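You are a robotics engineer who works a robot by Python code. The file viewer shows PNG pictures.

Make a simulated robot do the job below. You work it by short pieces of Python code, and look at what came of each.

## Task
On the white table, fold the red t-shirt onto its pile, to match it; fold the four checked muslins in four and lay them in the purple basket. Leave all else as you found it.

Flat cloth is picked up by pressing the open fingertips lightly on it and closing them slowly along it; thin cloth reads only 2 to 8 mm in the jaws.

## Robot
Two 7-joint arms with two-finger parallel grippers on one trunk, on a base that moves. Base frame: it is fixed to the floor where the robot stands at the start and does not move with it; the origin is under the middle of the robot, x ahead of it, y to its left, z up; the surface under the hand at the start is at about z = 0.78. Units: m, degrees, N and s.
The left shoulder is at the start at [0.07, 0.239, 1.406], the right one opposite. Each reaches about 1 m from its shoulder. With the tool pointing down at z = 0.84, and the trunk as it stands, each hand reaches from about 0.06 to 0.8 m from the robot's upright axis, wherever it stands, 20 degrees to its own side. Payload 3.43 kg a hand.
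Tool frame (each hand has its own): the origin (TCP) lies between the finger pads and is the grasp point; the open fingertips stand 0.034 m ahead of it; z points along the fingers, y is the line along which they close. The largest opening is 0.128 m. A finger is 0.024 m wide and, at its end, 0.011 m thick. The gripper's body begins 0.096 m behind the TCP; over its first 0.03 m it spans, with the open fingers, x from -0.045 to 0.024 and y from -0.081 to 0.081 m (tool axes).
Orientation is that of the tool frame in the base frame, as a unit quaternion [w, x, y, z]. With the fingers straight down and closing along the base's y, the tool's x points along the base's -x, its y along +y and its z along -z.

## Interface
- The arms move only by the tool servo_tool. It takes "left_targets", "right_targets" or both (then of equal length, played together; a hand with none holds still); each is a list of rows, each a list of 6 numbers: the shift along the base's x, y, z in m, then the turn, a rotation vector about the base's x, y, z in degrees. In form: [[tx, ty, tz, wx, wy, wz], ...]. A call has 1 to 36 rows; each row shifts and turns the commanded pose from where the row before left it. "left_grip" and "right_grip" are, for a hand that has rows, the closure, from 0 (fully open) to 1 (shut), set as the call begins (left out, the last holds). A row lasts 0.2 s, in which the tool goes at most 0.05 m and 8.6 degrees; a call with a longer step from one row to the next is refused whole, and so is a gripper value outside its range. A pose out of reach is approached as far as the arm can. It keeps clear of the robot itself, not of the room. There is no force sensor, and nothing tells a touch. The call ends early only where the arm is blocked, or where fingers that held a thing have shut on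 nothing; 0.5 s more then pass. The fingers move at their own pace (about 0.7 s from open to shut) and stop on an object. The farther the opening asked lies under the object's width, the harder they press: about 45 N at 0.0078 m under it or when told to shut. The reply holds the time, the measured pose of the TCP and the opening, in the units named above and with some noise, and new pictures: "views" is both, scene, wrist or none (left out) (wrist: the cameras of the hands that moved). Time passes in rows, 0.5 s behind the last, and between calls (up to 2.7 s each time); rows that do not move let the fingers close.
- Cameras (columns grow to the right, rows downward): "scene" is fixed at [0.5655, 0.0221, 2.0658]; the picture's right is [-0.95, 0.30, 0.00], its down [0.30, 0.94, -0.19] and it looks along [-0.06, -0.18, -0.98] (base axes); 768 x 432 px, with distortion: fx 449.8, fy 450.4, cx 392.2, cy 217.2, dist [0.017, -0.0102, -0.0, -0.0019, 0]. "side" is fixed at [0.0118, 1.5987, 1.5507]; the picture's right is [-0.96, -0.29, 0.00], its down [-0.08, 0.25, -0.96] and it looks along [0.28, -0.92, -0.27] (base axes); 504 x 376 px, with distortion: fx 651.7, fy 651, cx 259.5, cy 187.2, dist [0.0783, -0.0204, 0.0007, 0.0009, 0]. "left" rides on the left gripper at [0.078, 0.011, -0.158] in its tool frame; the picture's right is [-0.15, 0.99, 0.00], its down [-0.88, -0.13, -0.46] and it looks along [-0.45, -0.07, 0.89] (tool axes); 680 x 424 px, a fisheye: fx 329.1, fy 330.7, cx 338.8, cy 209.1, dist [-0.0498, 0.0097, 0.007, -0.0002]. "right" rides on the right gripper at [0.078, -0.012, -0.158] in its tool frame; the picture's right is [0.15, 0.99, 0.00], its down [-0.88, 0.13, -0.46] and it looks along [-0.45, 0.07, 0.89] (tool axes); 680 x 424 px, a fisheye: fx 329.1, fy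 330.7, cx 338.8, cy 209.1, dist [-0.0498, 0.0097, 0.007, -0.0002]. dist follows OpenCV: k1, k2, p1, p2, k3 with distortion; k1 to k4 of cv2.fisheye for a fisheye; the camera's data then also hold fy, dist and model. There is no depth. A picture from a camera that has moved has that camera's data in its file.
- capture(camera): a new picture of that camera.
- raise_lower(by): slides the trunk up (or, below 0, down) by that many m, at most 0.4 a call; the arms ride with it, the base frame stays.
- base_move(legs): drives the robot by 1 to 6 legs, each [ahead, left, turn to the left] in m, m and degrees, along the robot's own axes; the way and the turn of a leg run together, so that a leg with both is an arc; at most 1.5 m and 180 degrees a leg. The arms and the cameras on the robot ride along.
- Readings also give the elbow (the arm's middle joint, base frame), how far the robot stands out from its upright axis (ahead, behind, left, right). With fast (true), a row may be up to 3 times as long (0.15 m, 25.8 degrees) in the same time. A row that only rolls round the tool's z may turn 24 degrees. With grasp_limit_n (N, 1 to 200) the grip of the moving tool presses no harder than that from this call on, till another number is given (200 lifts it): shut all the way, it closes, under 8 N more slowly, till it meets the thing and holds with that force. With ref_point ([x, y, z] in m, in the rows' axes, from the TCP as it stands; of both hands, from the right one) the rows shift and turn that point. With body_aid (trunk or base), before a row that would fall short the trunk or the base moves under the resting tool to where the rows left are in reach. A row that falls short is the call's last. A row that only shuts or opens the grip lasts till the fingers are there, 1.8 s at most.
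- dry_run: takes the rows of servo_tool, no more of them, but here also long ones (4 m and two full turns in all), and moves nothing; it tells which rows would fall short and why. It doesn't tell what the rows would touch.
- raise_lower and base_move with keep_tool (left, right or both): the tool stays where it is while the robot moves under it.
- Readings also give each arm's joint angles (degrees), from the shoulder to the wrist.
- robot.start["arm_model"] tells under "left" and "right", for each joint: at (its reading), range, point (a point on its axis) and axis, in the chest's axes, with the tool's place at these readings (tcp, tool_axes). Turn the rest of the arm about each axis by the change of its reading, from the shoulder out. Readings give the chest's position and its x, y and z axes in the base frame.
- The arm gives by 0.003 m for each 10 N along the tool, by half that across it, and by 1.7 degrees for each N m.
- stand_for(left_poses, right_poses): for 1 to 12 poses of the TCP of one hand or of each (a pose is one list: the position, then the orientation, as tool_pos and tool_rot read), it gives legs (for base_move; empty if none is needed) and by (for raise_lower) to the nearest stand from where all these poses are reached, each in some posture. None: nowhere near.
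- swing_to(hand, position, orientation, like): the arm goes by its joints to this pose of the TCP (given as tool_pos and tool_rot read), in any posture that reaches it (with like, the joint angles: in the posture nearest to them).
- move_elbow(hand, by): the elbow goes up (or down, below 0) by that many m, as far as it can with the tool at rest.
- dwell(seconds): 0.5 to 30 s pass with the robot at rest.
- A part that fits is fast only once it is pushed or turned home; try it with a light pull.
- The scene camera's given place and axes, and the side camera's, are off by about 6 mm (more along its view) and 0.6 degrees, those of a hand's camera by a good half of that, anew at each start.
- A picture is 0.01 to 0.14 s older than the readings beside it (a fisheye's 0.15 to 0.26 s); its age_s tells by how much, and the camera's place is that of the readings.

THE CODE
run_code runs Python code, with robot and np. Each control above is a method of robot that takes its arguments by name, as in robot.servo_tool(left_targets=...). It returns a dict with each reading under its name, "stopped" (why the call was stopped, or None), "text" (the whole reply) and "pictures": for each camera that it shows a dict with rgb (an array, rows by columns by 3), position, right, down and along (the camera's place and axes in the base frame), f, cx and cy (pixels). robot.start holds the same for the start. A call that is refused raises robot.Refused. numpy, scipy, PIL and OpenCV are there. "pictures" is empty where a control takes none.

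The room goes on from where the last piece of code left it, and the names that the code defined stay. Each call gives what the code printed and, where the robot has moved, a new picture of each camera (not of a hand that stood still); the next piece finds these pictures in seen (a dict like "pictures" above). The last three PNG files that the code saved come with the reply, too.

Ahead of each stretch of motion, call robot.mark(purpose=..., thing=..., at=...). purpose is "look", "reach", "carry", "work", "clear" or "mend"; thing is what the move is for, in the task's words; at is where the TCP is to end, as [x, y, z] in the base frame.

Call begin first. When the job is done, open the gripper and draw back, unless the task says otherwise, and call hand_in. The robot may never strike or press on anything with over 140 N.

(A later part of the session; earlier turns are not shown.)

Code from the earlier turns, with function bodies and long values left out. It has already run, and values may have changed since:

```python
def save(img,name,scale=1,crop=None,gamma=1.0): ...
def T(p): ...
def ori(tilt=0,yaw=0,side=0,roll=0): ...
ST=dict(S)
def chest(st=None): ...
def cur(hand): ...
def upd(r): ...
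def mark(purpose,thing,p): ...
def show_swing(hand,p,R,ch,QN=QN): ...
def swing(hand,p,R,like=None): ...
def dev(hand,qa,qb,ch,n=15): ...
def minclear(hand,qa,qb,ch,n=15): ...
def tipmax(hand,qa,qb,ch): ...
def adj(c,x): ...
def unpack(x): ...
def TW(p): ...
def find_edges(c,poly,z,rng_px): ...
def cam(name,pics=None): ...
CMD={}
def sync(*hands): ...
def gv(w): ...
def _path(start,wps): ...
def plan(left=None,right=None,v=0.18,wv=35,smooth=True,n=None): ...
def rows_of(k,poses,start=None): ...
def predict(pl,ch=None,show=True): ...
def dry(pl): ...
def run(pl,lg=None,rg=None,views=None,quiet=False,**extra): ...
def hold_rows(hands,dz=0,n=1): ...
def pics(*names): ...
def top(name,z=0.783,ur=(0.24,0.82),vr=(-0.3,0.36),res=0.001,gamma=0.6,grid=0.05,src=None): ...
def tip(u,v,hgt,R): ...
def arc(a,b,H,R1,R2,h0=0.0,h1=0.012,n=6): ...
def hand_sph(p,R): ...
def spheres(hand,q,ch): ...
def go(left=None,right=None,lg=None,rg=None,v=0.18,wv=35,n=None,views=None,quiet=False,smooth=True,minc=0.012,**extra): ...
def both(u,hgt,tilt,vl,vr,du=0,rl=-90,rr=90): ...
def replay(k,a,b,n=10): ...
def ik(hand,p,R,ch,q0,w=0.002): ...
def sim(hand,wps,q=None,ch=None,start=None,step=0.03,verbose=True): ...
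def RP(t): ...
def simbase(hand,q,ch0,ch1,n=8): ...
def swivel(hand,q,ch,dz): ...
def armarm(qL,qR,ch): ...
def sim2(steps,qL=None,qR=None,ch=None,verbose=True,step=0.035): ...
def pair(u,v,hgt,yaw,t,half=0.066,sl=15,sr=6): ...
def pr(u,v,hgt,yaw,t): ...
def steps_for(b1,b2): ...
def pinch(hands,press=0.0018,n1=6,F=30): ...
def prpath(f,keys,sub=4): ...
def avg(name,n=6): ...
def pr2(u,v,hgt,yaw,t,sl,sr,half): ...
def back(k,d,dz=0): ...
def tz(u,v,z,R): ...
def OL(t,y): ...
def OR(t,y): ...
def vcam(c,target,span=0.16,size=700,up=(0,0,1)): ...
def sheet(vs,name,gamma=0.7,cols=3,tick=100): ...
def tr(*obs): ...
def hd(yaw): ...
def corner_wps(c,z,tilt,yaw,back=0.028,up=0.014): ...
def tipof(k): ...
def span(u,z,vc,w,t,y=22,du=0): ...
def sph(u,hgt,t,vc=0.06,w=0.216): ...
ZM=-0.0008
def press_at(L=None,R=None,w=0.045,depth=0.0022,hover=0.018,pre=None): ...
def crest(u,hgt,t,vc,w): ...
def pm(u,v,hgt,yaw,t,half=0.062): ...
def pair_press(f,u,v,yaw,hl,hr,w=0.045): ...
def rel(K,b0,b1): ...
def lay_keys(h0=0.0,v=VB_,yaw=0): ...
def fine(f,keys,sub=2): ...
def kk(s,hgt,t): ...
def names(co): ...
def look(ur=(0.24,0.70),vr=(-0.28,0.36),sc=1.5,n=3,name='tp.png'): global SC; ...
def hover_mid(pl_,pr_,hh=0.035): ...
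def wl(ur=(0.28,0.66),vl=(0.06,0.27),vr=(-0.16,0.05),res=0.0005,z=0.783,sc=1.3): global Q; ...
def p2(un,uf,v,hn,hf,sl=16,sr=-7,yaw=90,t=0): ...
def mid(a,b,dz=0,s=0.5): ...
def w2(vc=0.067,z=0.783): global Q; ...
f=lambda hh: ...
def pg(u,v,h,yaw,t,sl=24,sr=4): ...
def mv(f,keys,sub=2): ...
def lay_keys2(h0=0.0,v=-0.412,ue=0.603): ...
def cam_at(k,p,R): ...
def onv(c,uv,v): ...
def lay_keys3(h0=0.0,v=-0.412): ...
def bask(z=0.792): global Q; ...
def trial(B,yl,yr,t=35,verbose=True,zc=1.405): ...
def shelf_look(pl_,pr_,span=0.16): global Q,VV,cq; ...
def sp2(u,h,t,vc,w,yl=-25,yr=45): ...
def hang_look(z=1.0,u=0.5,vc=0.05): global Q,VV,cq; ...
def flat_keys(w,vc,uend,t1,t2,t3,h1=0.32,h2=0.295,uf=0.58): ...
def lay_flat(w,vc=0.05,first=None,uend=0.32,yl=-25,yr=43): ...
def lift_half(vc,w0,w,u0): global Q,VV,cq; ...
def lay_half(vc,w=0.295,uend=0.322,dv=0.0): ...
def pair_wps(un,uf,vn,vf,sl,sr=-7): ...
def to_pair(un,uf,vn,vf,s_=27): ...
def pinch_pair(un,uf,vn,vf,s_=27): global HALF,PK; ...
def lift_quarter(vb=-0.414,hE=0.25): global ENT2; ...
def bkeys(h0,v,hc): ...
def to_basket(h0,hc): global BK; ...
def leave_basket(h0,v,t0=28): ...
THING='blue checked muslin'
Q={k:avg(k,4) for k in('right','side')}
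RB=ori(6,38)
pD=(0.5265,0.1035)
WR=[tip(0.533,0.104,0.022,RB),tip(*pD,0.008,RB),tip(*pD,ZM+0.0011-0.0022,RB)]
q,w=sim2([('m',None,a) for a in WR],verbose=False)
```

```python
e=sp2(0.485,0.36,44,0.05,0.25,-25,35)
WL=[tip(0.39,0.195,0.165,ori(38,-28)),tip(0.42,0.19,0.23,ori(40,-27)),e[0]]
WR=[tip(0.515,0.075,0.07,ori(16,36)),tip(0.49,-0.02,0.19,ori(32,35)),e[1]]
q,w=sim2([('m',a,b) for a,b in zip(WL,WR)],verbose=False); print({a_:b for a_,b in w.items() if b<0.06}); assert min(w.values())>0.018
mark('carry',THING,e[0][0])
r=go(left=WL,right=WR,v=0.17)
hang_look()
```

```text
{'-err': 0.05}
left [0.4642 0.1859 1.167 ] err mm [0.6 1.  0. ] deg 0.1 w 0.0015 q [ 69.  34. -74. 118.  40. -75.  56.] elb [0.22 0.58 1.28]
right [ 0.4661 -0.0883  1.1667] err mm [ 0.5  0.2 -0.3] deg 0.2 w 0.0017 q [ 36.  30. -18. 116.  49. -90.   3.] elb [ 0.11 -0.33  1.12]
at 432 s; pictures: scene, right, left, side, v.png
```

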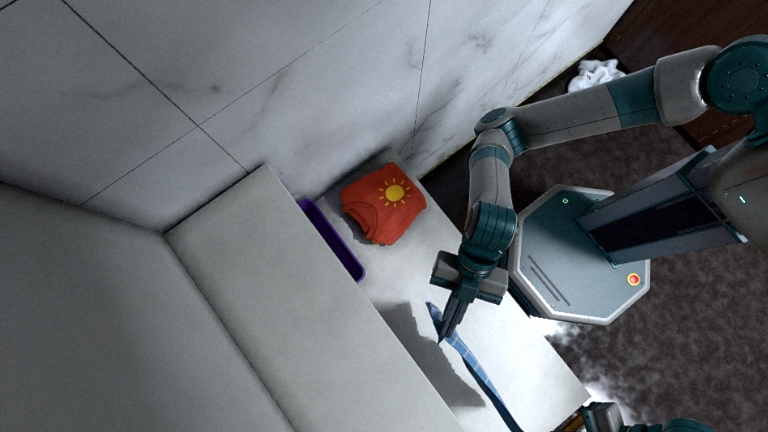

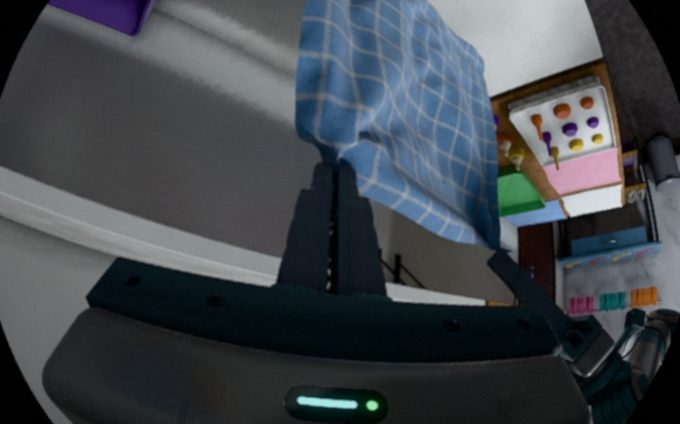

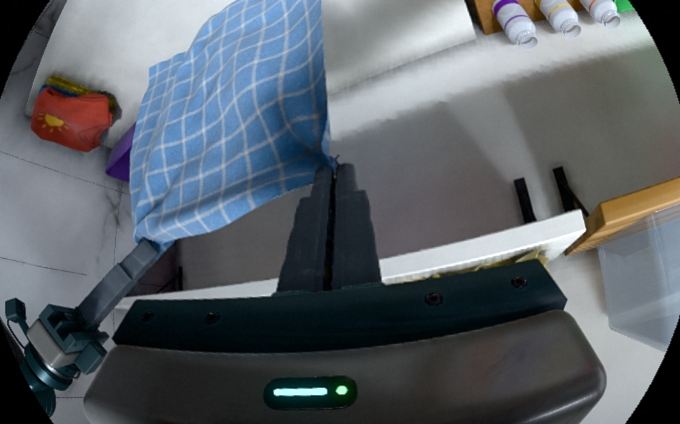

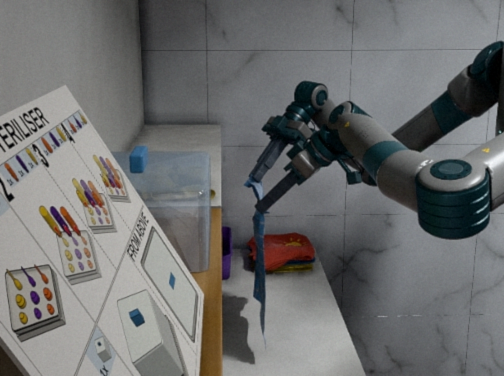

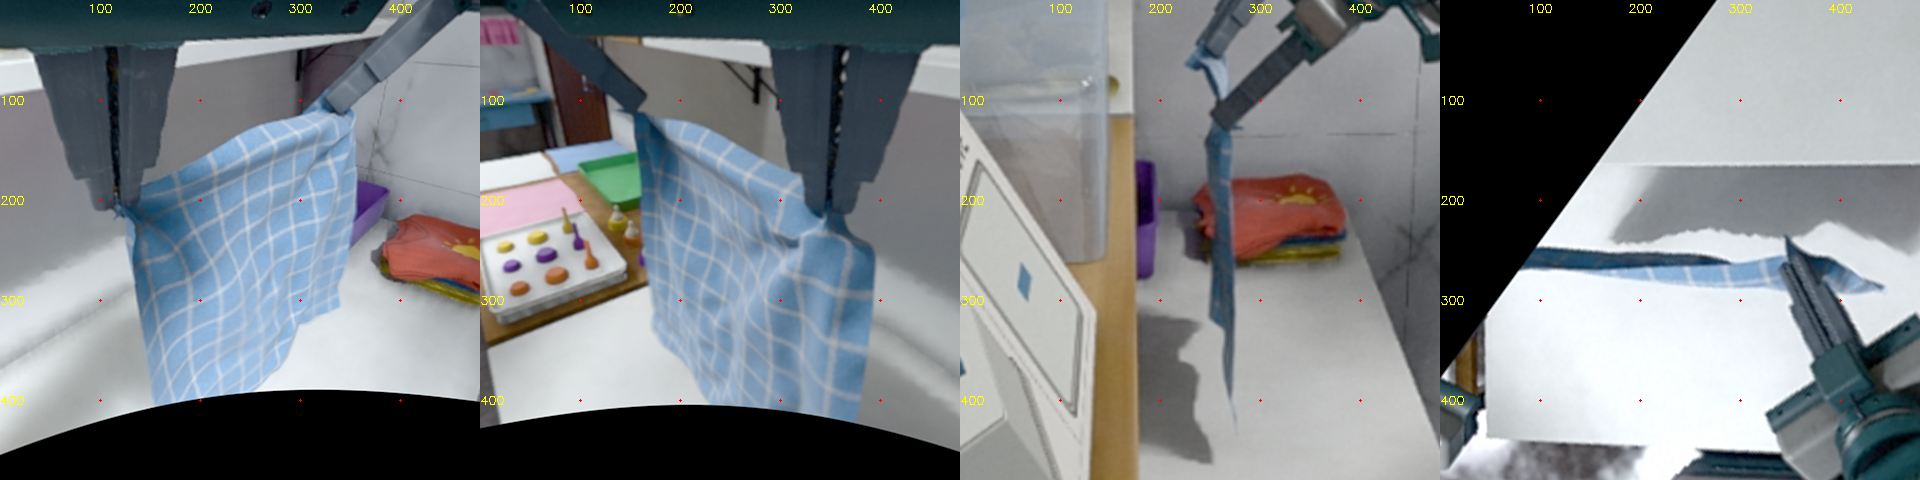

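```python
def lay_flat(w,vc=0.05,first=None,uend=0.32,yl=-25,yr=33):
    ks=(first or [])+[(0.535,0.338,68,vc,w),(0.588,0.326,78,vc,w),(0.585,0.30,76,vc,w),(0.55,0.245,66,vc,w),(0.445,0.125,48,vc+0.004,w),(0.36,0.035,38,vc+0.008,w),(uend,0.010,34,vc+0.01,w)]
    P_=[sp2(*k,yl,yr) for k in ks]
    q,ww=sim2([('m',*p) for p in P_],verbose=False);print({a_:b for a_,b in ww.items() if b<0.06}); assert min(ww.values())>0.018
    return go(left=[p[0] for p in P_],right=[p[1] for p in P_],v=0.18,wv=42)
mark('carry',THING,sp2(0.32,0.01,34,0.06,0.255)[0][0])
r=lay_flat(0.256,vc=0.06)
look(ur=(0.24,0.60),vr=(-0.18,0.28),sc=2.8,n=6)
```

```text
{'lshelf': 0.055, 'ltray': 0.058, 'rshelf': 0.038, '-err': 0.05}
left [0.3028 0.2071 0.8208] err mm [-0.   1.   0.1] deg 0.2 w 0.0015 q [ 36.  34. -86. 108.   8. -61.  63.] elb [0.09 0.58 1.1 ]
right [ 0.3045 -0.0674  0.8208] err mm [0.5 1.  0.1] deg 0.3 w 0.0017 q [ -3.  22. -20. 109.  25. -64.  -9.] elb [-0.12 -0.27  1.  ]
at 437 s; pictures: scene, right, left, side, tp.png
```

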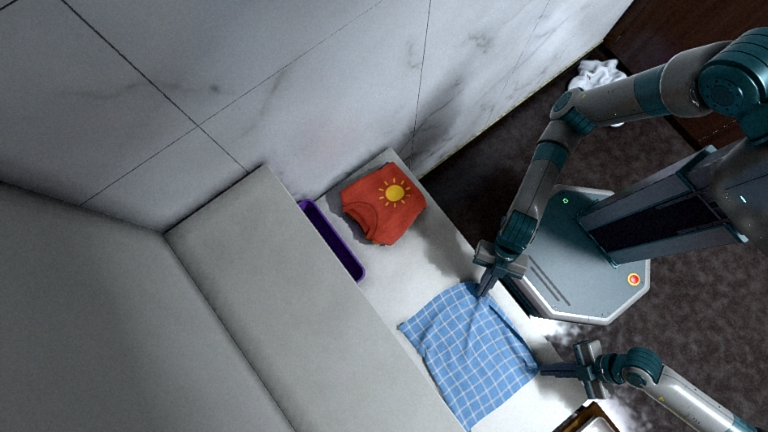

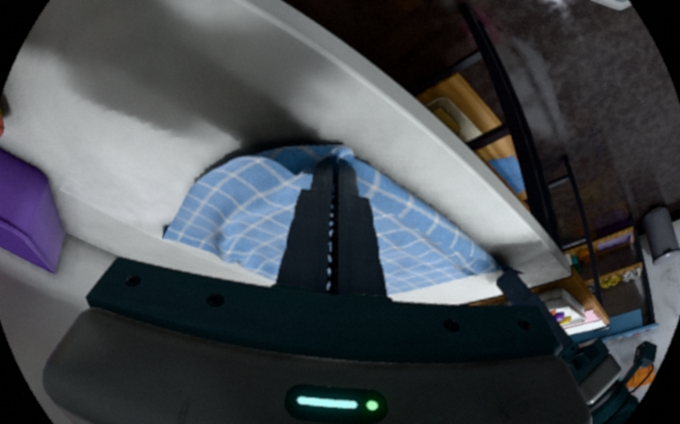

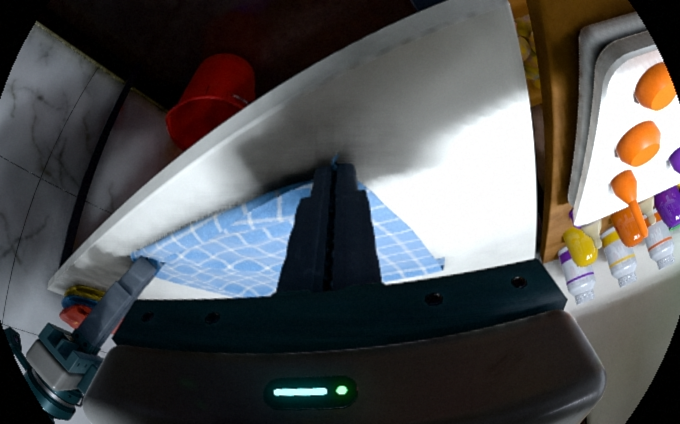

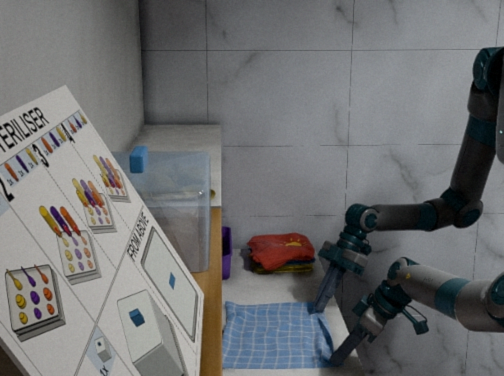

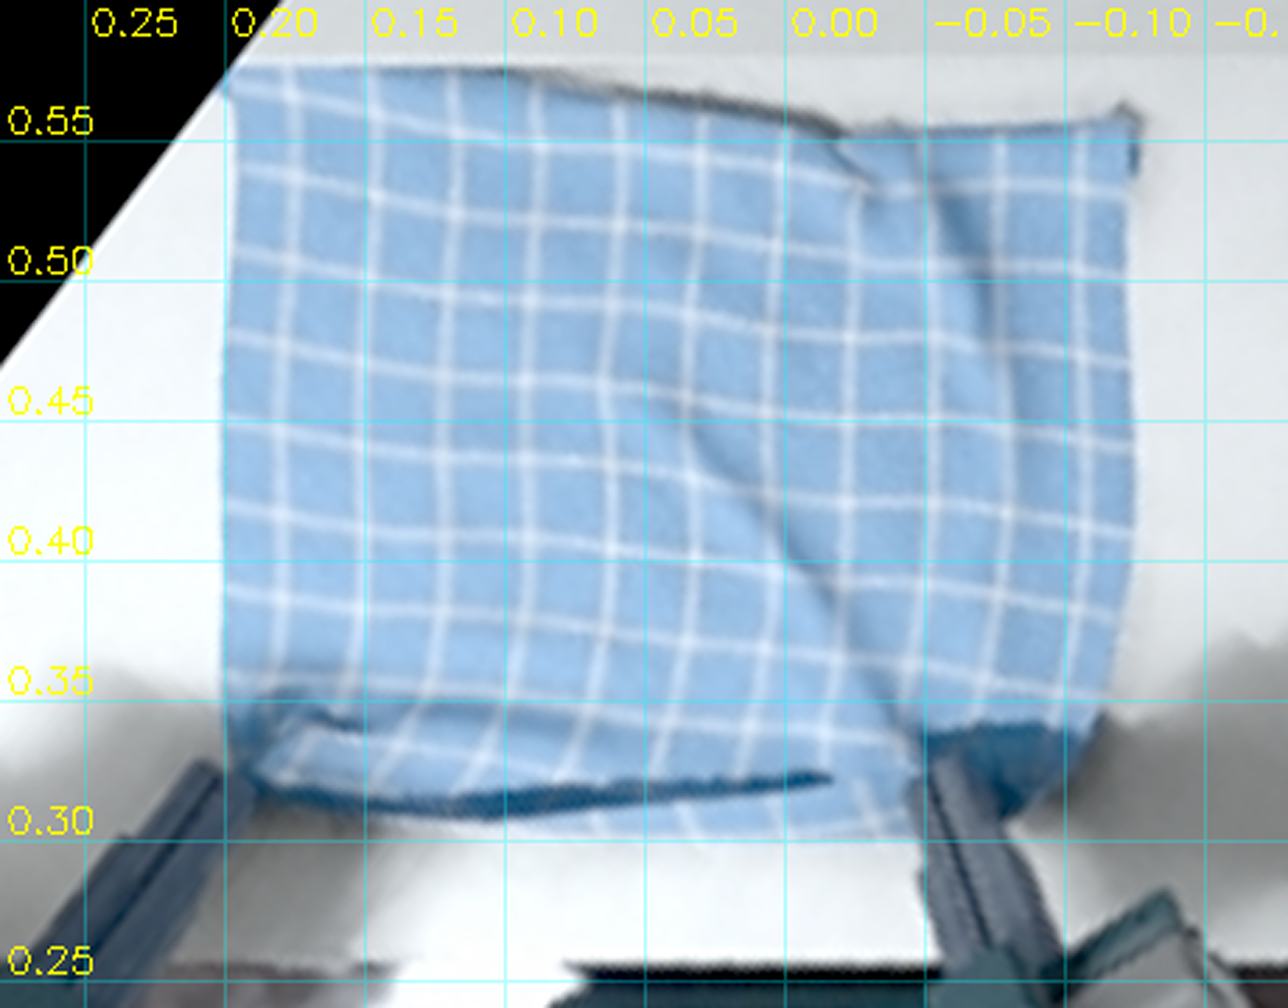

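```python
mark('reach',THING,tip(0.492,0.185,0,ori())[0])
r=hover_mid((0.492,0.185,-8),(0.457,-0.108,-6),hh=0.04)
wl(ur=(0.26,0.64),vl=(0.05,0.26),vr=(-0.18,0.03))
```

```text
{'lshelf': 0.049, 'ltray': 0.058, '-err': 0.05}
left [0.4918 0.1856 0.8572] err mm [-0.2  0.6  0.7] deg 0.1 w 0.0446 q [  68.    9. -102.   54.   81.  -65.  -49.] elb [0.26 0.39 1.24]
right [ 0.4569 -0.1084  0.8568] err mm [-0.1 -0.4  0.3] deg 0.2 w 0.0448 q [ 40.  22. -44.  72.  41. -91. -54.] elb [ 0.15 -0.26  1.11]
at 441 s; pictures: scene, right, left, side, w.png
```

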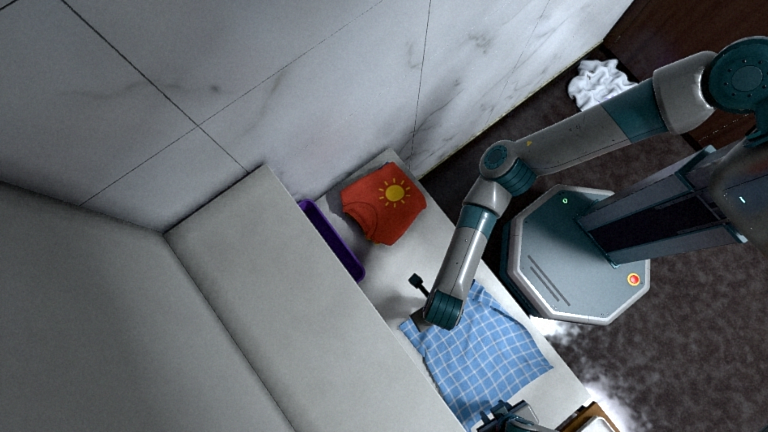

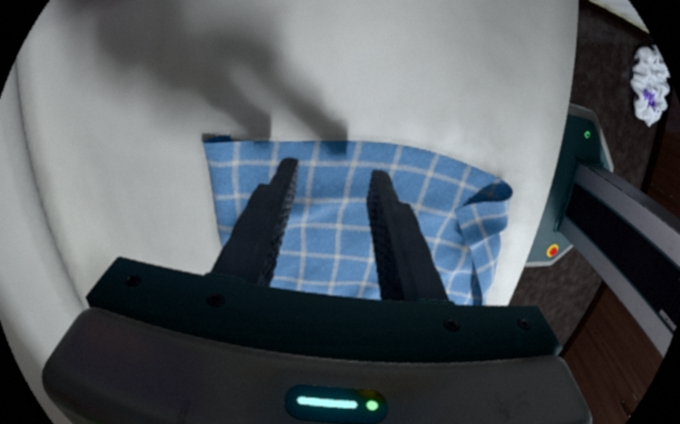

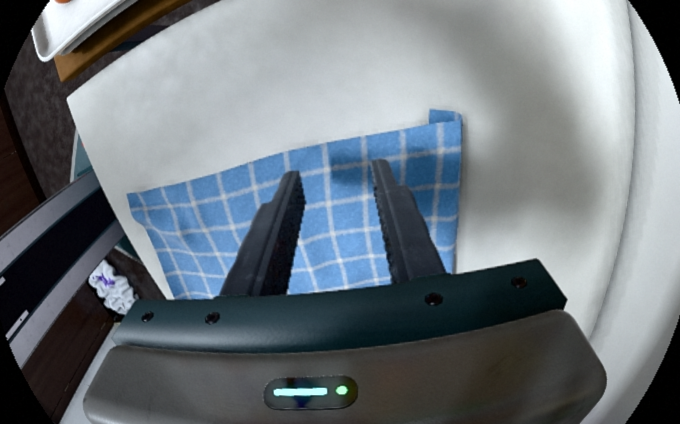

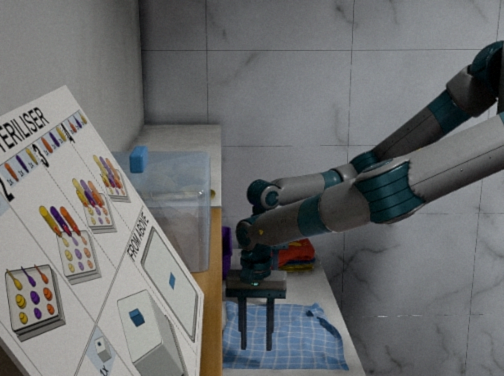

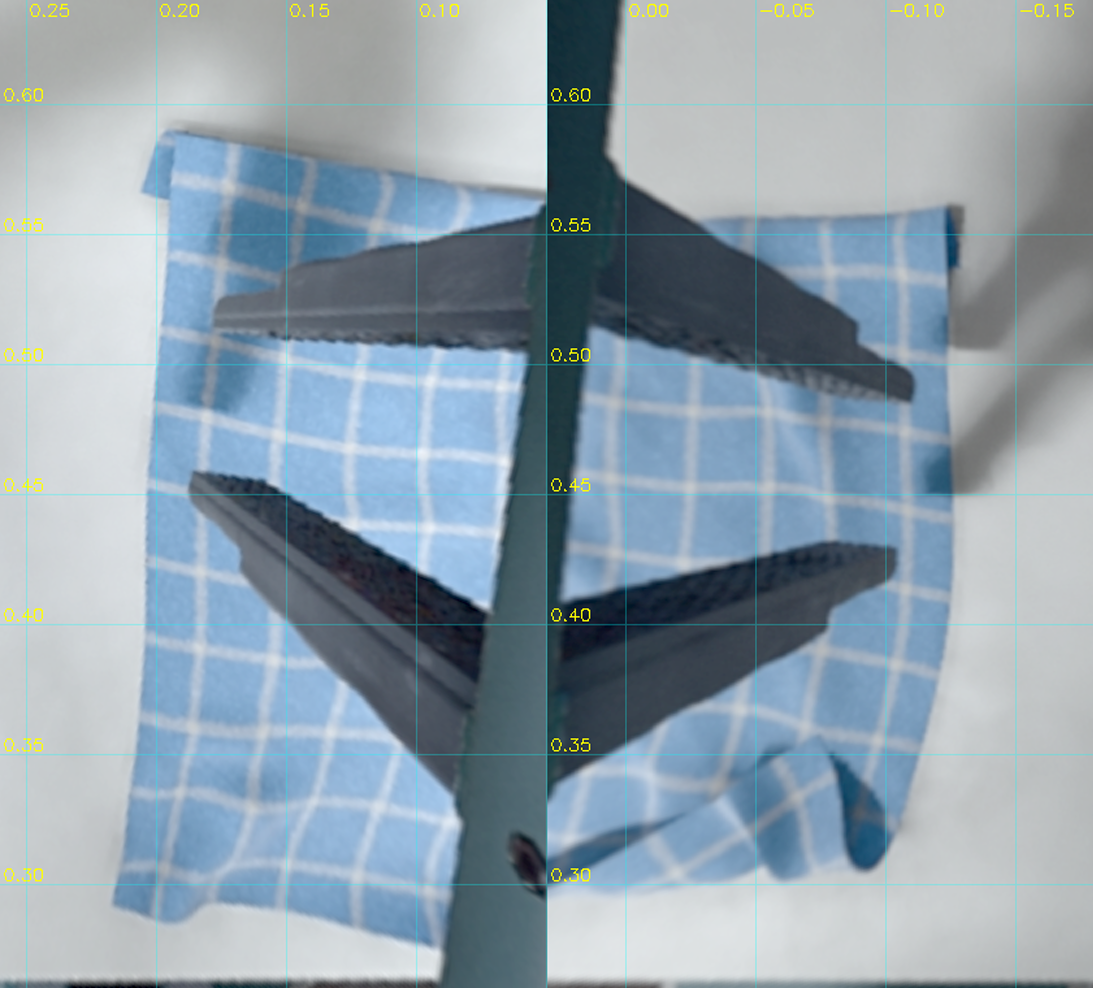

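```python
r=press_at(L=(0.464,0.186,ori(0,-8,0,-90)),R=(0.426,-0.109,ori(0,-7,0,90)),hover=0.018,w=0.045)
r=pinch(['left','right'],F=200)
wl(ur=(0.33,0.60),res=0.0004,vl=(0.08,0.25),vr=(-0.17,0.0))
```

```text
left [0.4643 0.1867 0.8153] err mm [0.3 0.7 1.8] deg 0.2 w 0.0446 q [  64.    9. -103.   55.   77.  -62.  -46.] elb [0.25 0.4  1.22]
right [ 0.4264 -0.1085  0.8153] err mm [0.4 0.5 1.8] deg 0.2 w 0.0448 q [ 36.  23. -45.  73.  39. -88. -52.] elb [ 0.12 -0.26  1.09]
mid [0.0023, 0.0021]
left [0.4649 0.1868 0.8153] err mm [0.9 0.8 0.8] deg 0.2 w 0.0017 q [  65.    9. -104.   55.   78.  -62.  -46.] elb [0.25 0.4  1.22]
right [ 0.4261 -0.1088  0.8154] err mm [0.1 0.2 0.9] deg 0.4 w 0.0021 q [ 36.  23. -45.  73.  39. -88. -52.] elb [ 0.12 -0.26  1.09]
at 447 s; pictures: scene, right, left, side, w.png
```

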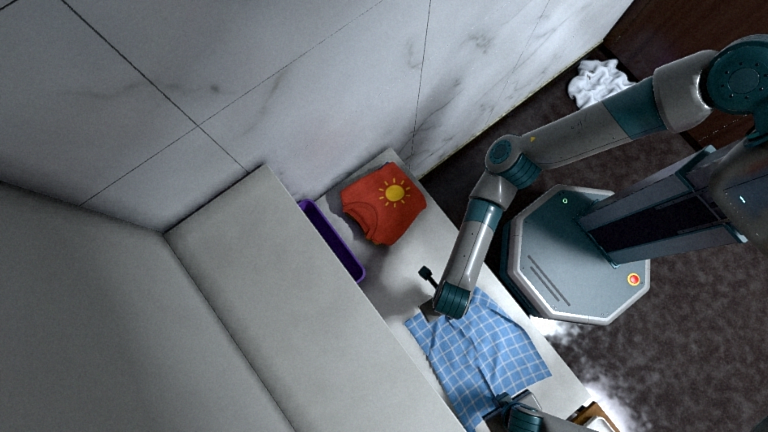

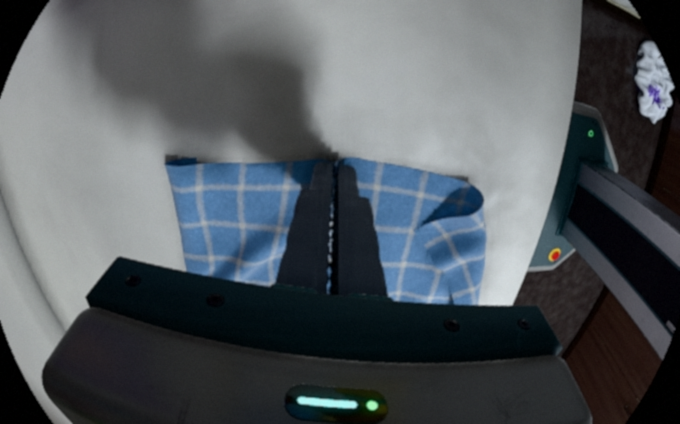

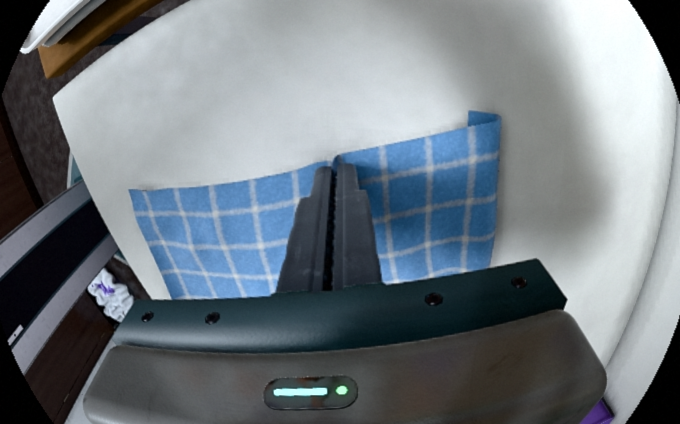

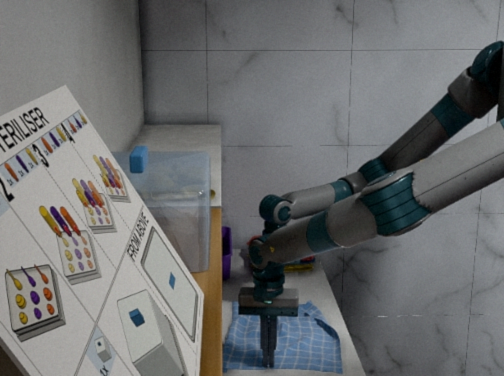

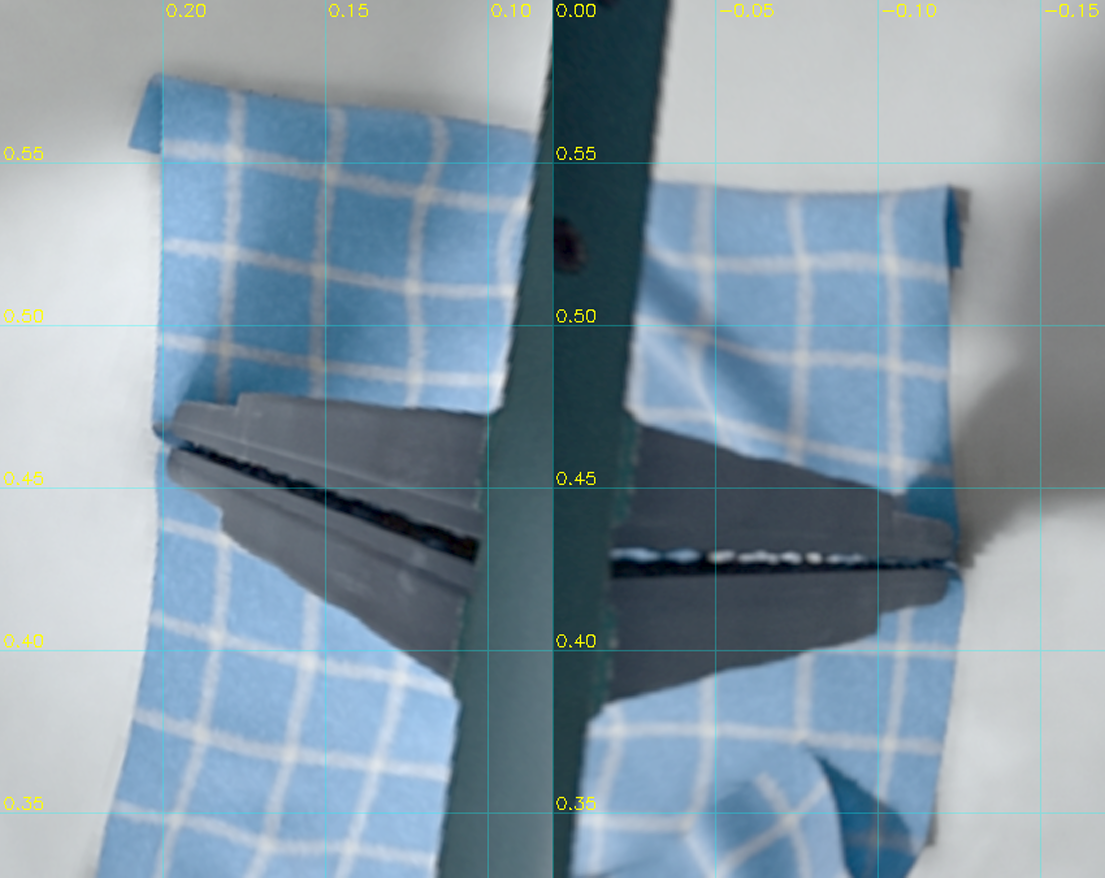

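```python
lift_half(0.048,0.298,0.304,0.455)
```

```text
{'-err': 0.05}
left [0.4932 0.2004 1.0072] err mm [0.7 0.4 0.6] deg 0.2 w 0.0017 q [  80.   24. -106.   98.   44.  -68.   -1.] elb [0.27 0.5  1.33]
right [ 0.4924 -0.1044  1.0072] err mm [-0.1 -0.4  0.6] deg 0.2 w 0.0021 q [ 38.  31. -42. 103.  27. -86. -47.] elb [ 0.12 -0.32  1.12]
at 451 s; pictures: scene, right, left, side, v.png
```

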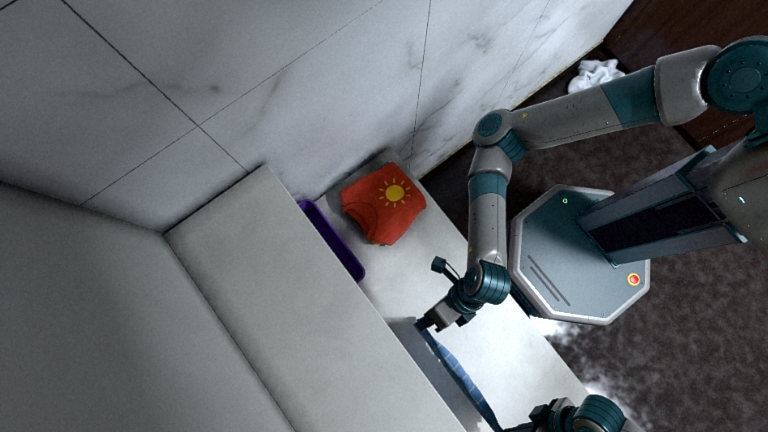

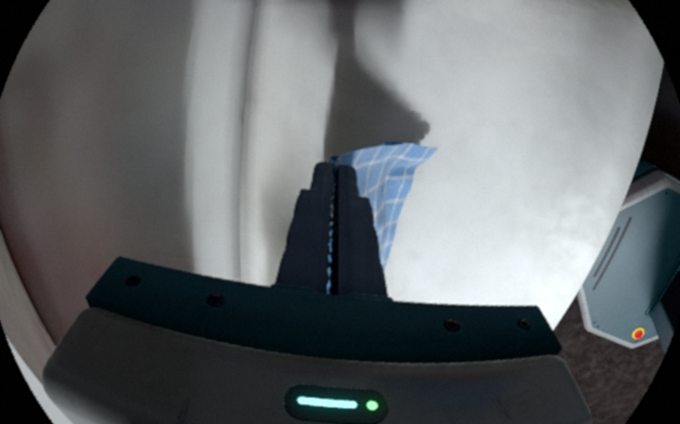

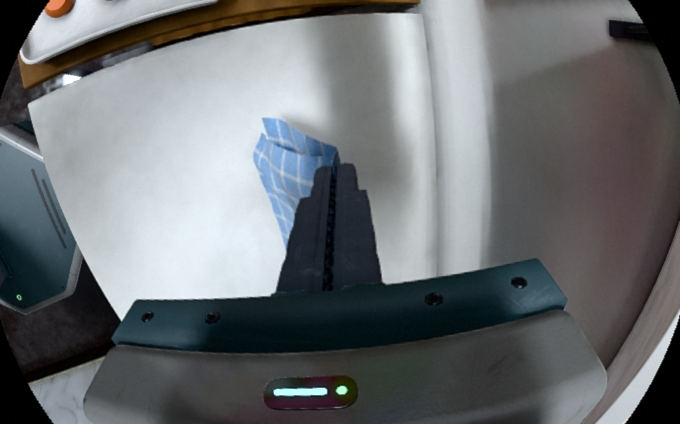

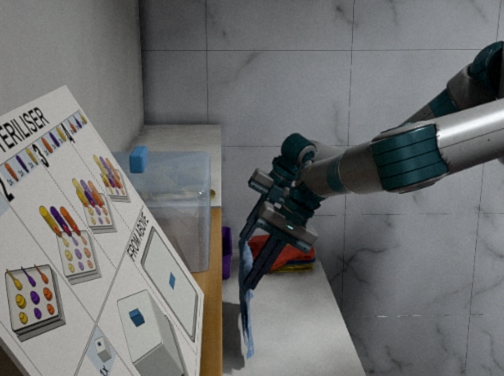

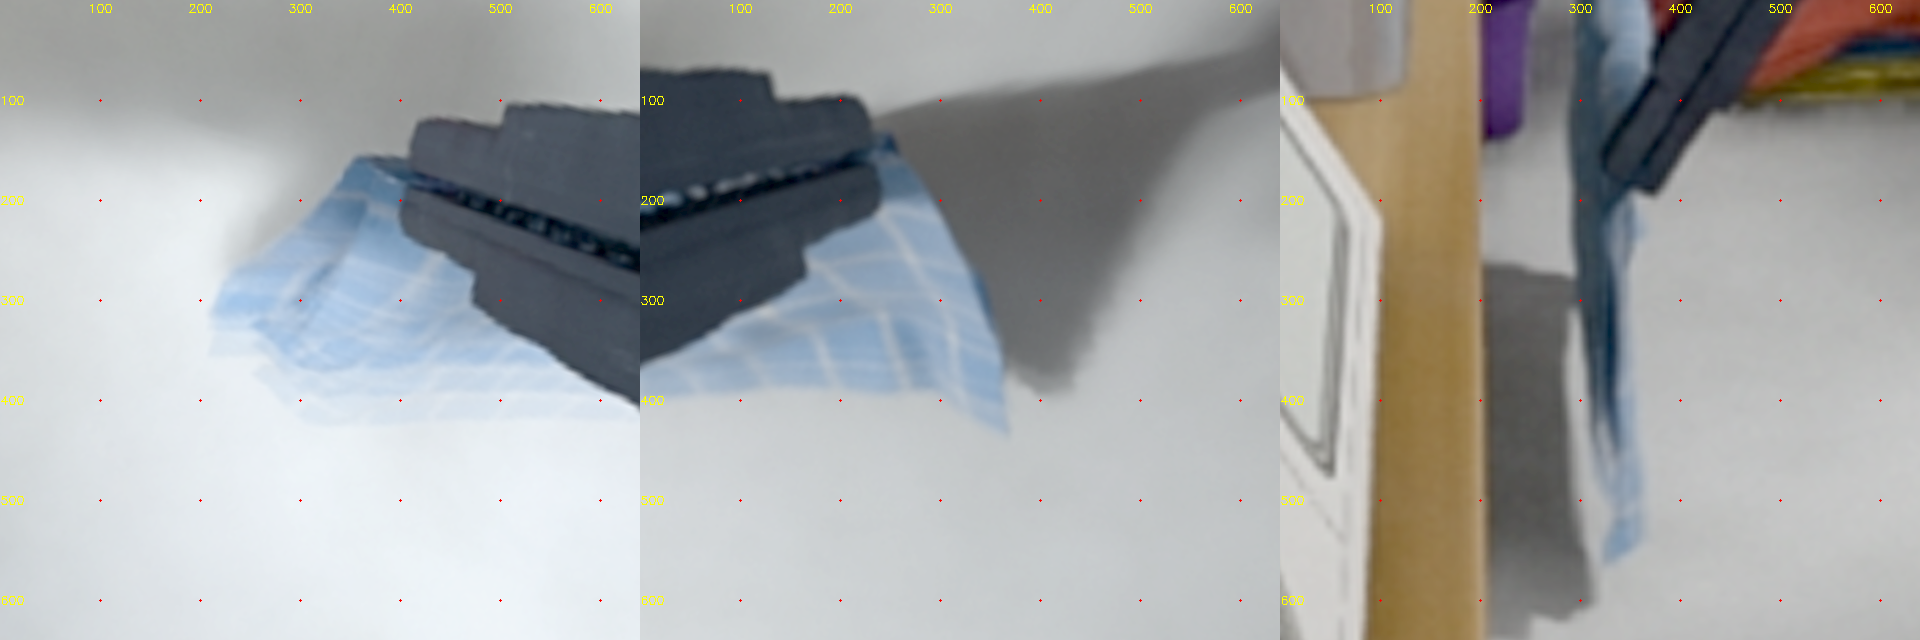

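```python
r=lay_half(0.048,0.307,dv=0.004)
look(ur=(0.26,0.58),vr=(-0.16,0.28),sc=3,n=6)
```

```text
{'-err': 0.05}
left [0.2981 0.2062 0.8184] err mm [0.1 0.7 0.9] deg 0.3 w 0.0017 q [  52.   23. -118.  106.   -4.  -82.   26.] elb [0.18 0.5  1.15]
right [ 0.2981 -0.1012  0.8177] err mm [0.2 0.3 0.2] deg 0.2 w 0.0021 q [  1.  35. -46. 111. -14. -59. -28.] elb [-0.1  -0.34  1.04]
at 454 s; pictures: scene, right, left, side, tp.png
```

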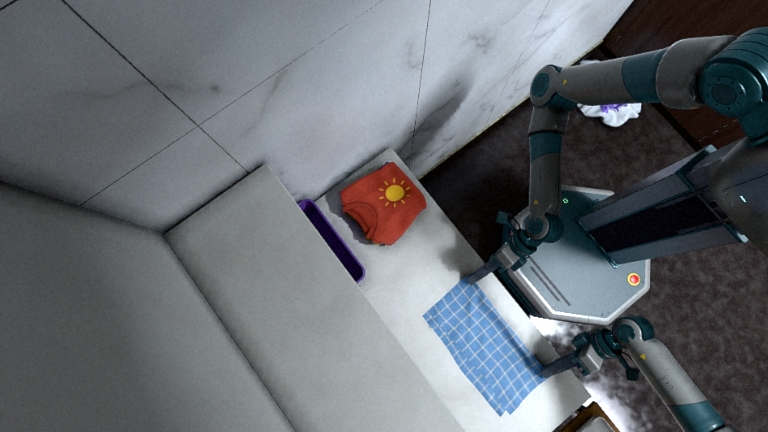

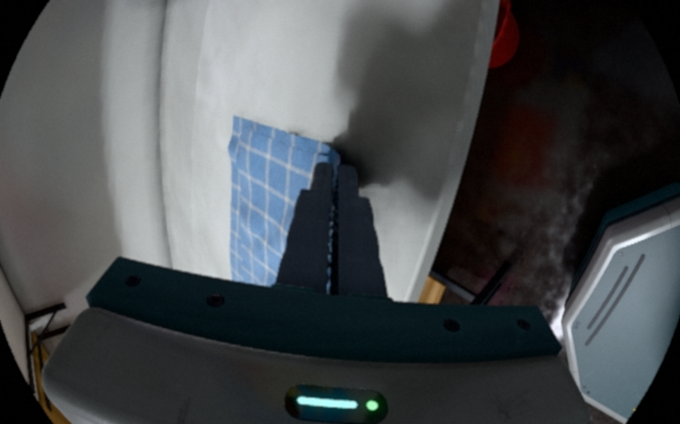

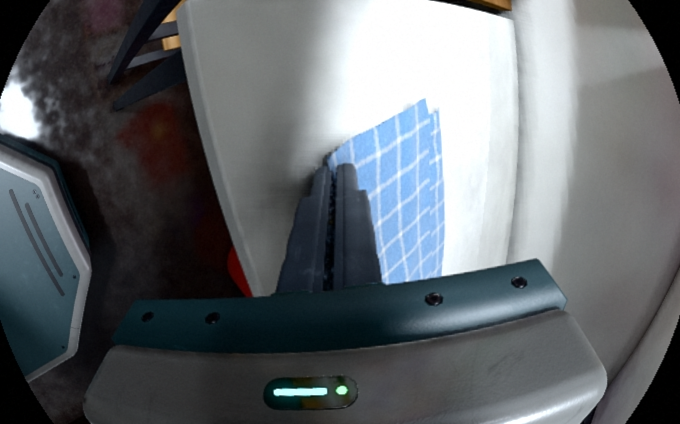

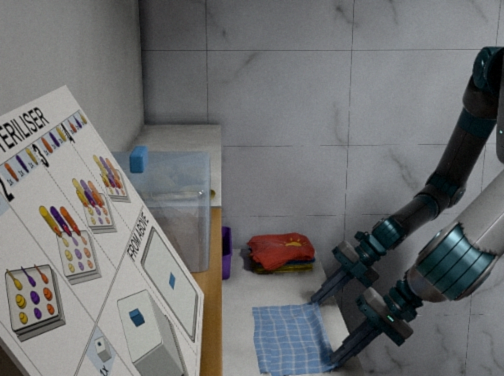

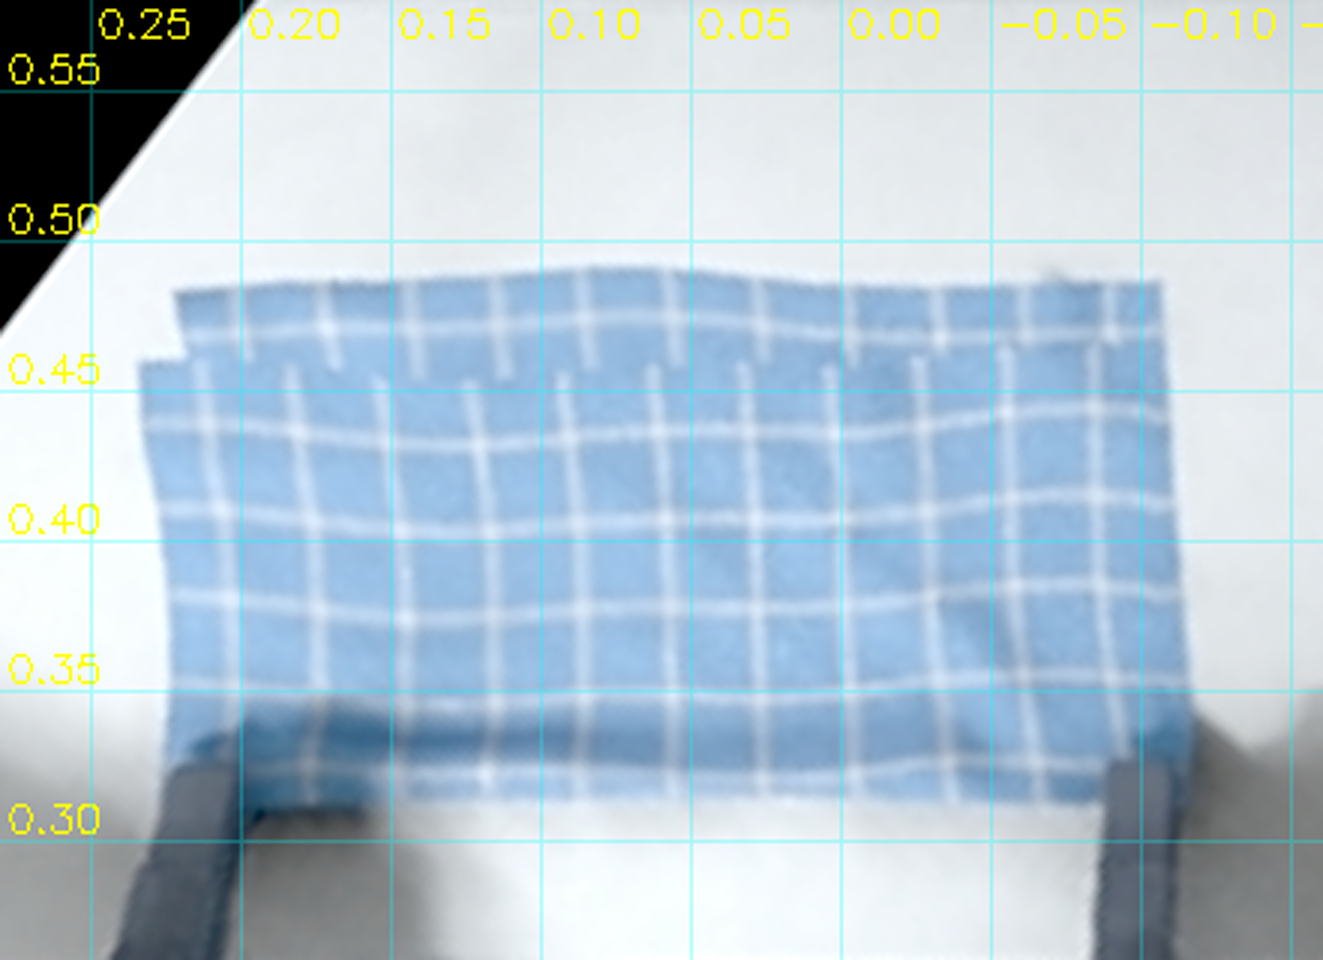

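```python
r=to_pair(0.332,0.46,0.060,0.063)
w2(0.06); print(armarm(cur('left')[2],cur('right')[2],chest()))
```

```text
{'rshelf': 0.057, 'arms': -0.01, 'body': 0.035, '-err': 0.05}
Traceback (most recent call last):
  File "code173", line 1, in <module>
    r=to_pair(0.332,0.46,0.060,0.063)
  File "code147", line 3, in to_pair
    q,w=sim2([('m',x,y) for x,y in zip(WL,WR)],verbose=False); print({a_:b for a_,b in w.items() if b<0.06}); assert min(w.values())>0.015
                                                                                                                     ^^^^^^^^^^^^^^^^^^^^^
AssertionError
at 454 s; pictures: none, as the robot has not moved
```

```python
WL,WR=pair_wps(0.332,0.46,0.060,0.063,27)
for dz in(0.05,0.08):
    q,w=sim2([('m',WL[0],WR[0]),('e','right',dz)]+[('m',x,y) for x,y in zip(WL[1:],WR[1:])]); print(dz,{a_:b for a_,b in w.items() if b<0.07})
```

```text
m L [0.28 0.21 0.84] [  53   24 -118  111   -3  -86   26] [0.18 0.51 1.15] R [ 0.28 -0.1   0.84] [  1  36 -46 116 -13 -63 -29] [-0.1  -0.35  1.05] {}
e L [0.28 0.21 0.84] [  53   24 -118  111   -3  -86   26] [0.18 0.51 1.15] R [ 0.28 -0.1   0.84] [ 17  44 -70 116 -14 -67  -9] [-0.02 -0.4   1.1 ] {}
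m L [0.3  0.19 0.88] [  48   24 -100  113    7  -91   45] [0.17 0.5  1.13] R [ 0.37 -0.08  0.88] [ 27  28 -52 105  15 -94   3] [ 0.07 -0.3   1.07] {}
m L [0.3  0.11 0.87] [ 39  14 -83 104  11 -93  70] [0.14 0.43 1.08] R [0.45 0.03 0.87] [  41    3  -37   63   23 -100   22] [ 0.17 -0.12  1.1 ] {}
m L [0.32 0.06 0.84] [ 35   8 -79  94  10 -87  78] [0.12 0.39 1.06] R [0.46 0.06 0.85] [ 45  -3 -34  48  24 -95  27] [ 0.19 -0.08  1.12] {'arms': 0.028, '_p': (12, 19)}
0.05 {'rshelf': 0.057, 'arms': 0.028, 'body': 0.063, '-err': 0.05}
m L [0.28 0.21 0.84] [  53   24 -118  111   -3  -86   26] [0.18 0.51 1.15] R [ 0.28 -0.1   0.84] [  1  36 -46 116 -13 -63 -29] [-0.1  -0.35  1.05] {}
e L [0.28 0.21 0.84] [  53   24 -118  111   -3  -86   26] [0.18 0.51 1.15] R [ 0.28 -0.1   0.84] [ 29  46 -85 116 -14 -70   2] [ 0.03 -0.41  1.13] {}
m L [0.3  0.19 0.88] [  48   24 -100  113    7  -91   45] [0.17 0.5  1.13] R [ 0.37 -0.08  0.88] [ 37  32 -66 105  22 -91  14] [ 0.1  -0.32  1.11] {}
m L [0.3  0.11 0.87] [ 39  14 -83 104  11 -93  70] [0.14 0.43 1.08] R [0.45 0.03 0.87] [ 46   7 -50  63  36 -96  30] [ 0.19 -0.15  1.12] {}
m L [0.32 0.06 0.84] [ 35   8 -79  94  10 -87  78] [0.12 0.39 1.06] R [0.46 0.06 0.85] [ 48   1 -48  48  38 -91  32] [ 0.2  -0.1   1.14] {}
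0.08 {'rshelf': 0.057, 'arms': 0.054, 'body': 0.063, '-err': 0.05}
at 454 s; pictures: none, as the robot has not moved
```

```python
mark('reach',THING,WL[-1][0])
r=upd(robot.move_elbow(hand='right',by=0.07)); print(r.get('stopped'),T(ST['right_elbow']).round(3),(cur('right')[0]-CMD['right'][0]).round(4))
r=to_pair(0.332,0.46,0.060,0.063)
w2(0.06); print(armarm(cur('left')[2],cur('right')[2],chest()))
```

```text
None [ 0.011 -0.393  1.107] [-0.0002  0.      0.0002]
{'rshelf': 0.057, 'arms': 0.044, '-err': 0.05}
left [0.3168 0.0613 0.8415] err mm [0.3 1.3 0.7] deg 0.2 w 0.0448 q [ 35.   8. -79.  94.   9. -88.  78.] elb [0.12 0.39 1.06]
right [0.4648 0.0637 0.8463] err mm [0.6 0.7 0.1] deg 0.3 w 0.045 q [ 46.  -0. -42.  49.  32. -93.  31.] elb [ 0.2  -0.09  1.13]
(0.045, (12, 19), 0.063)
at 461 s; pictures: scene, right, left, side, w.png
```

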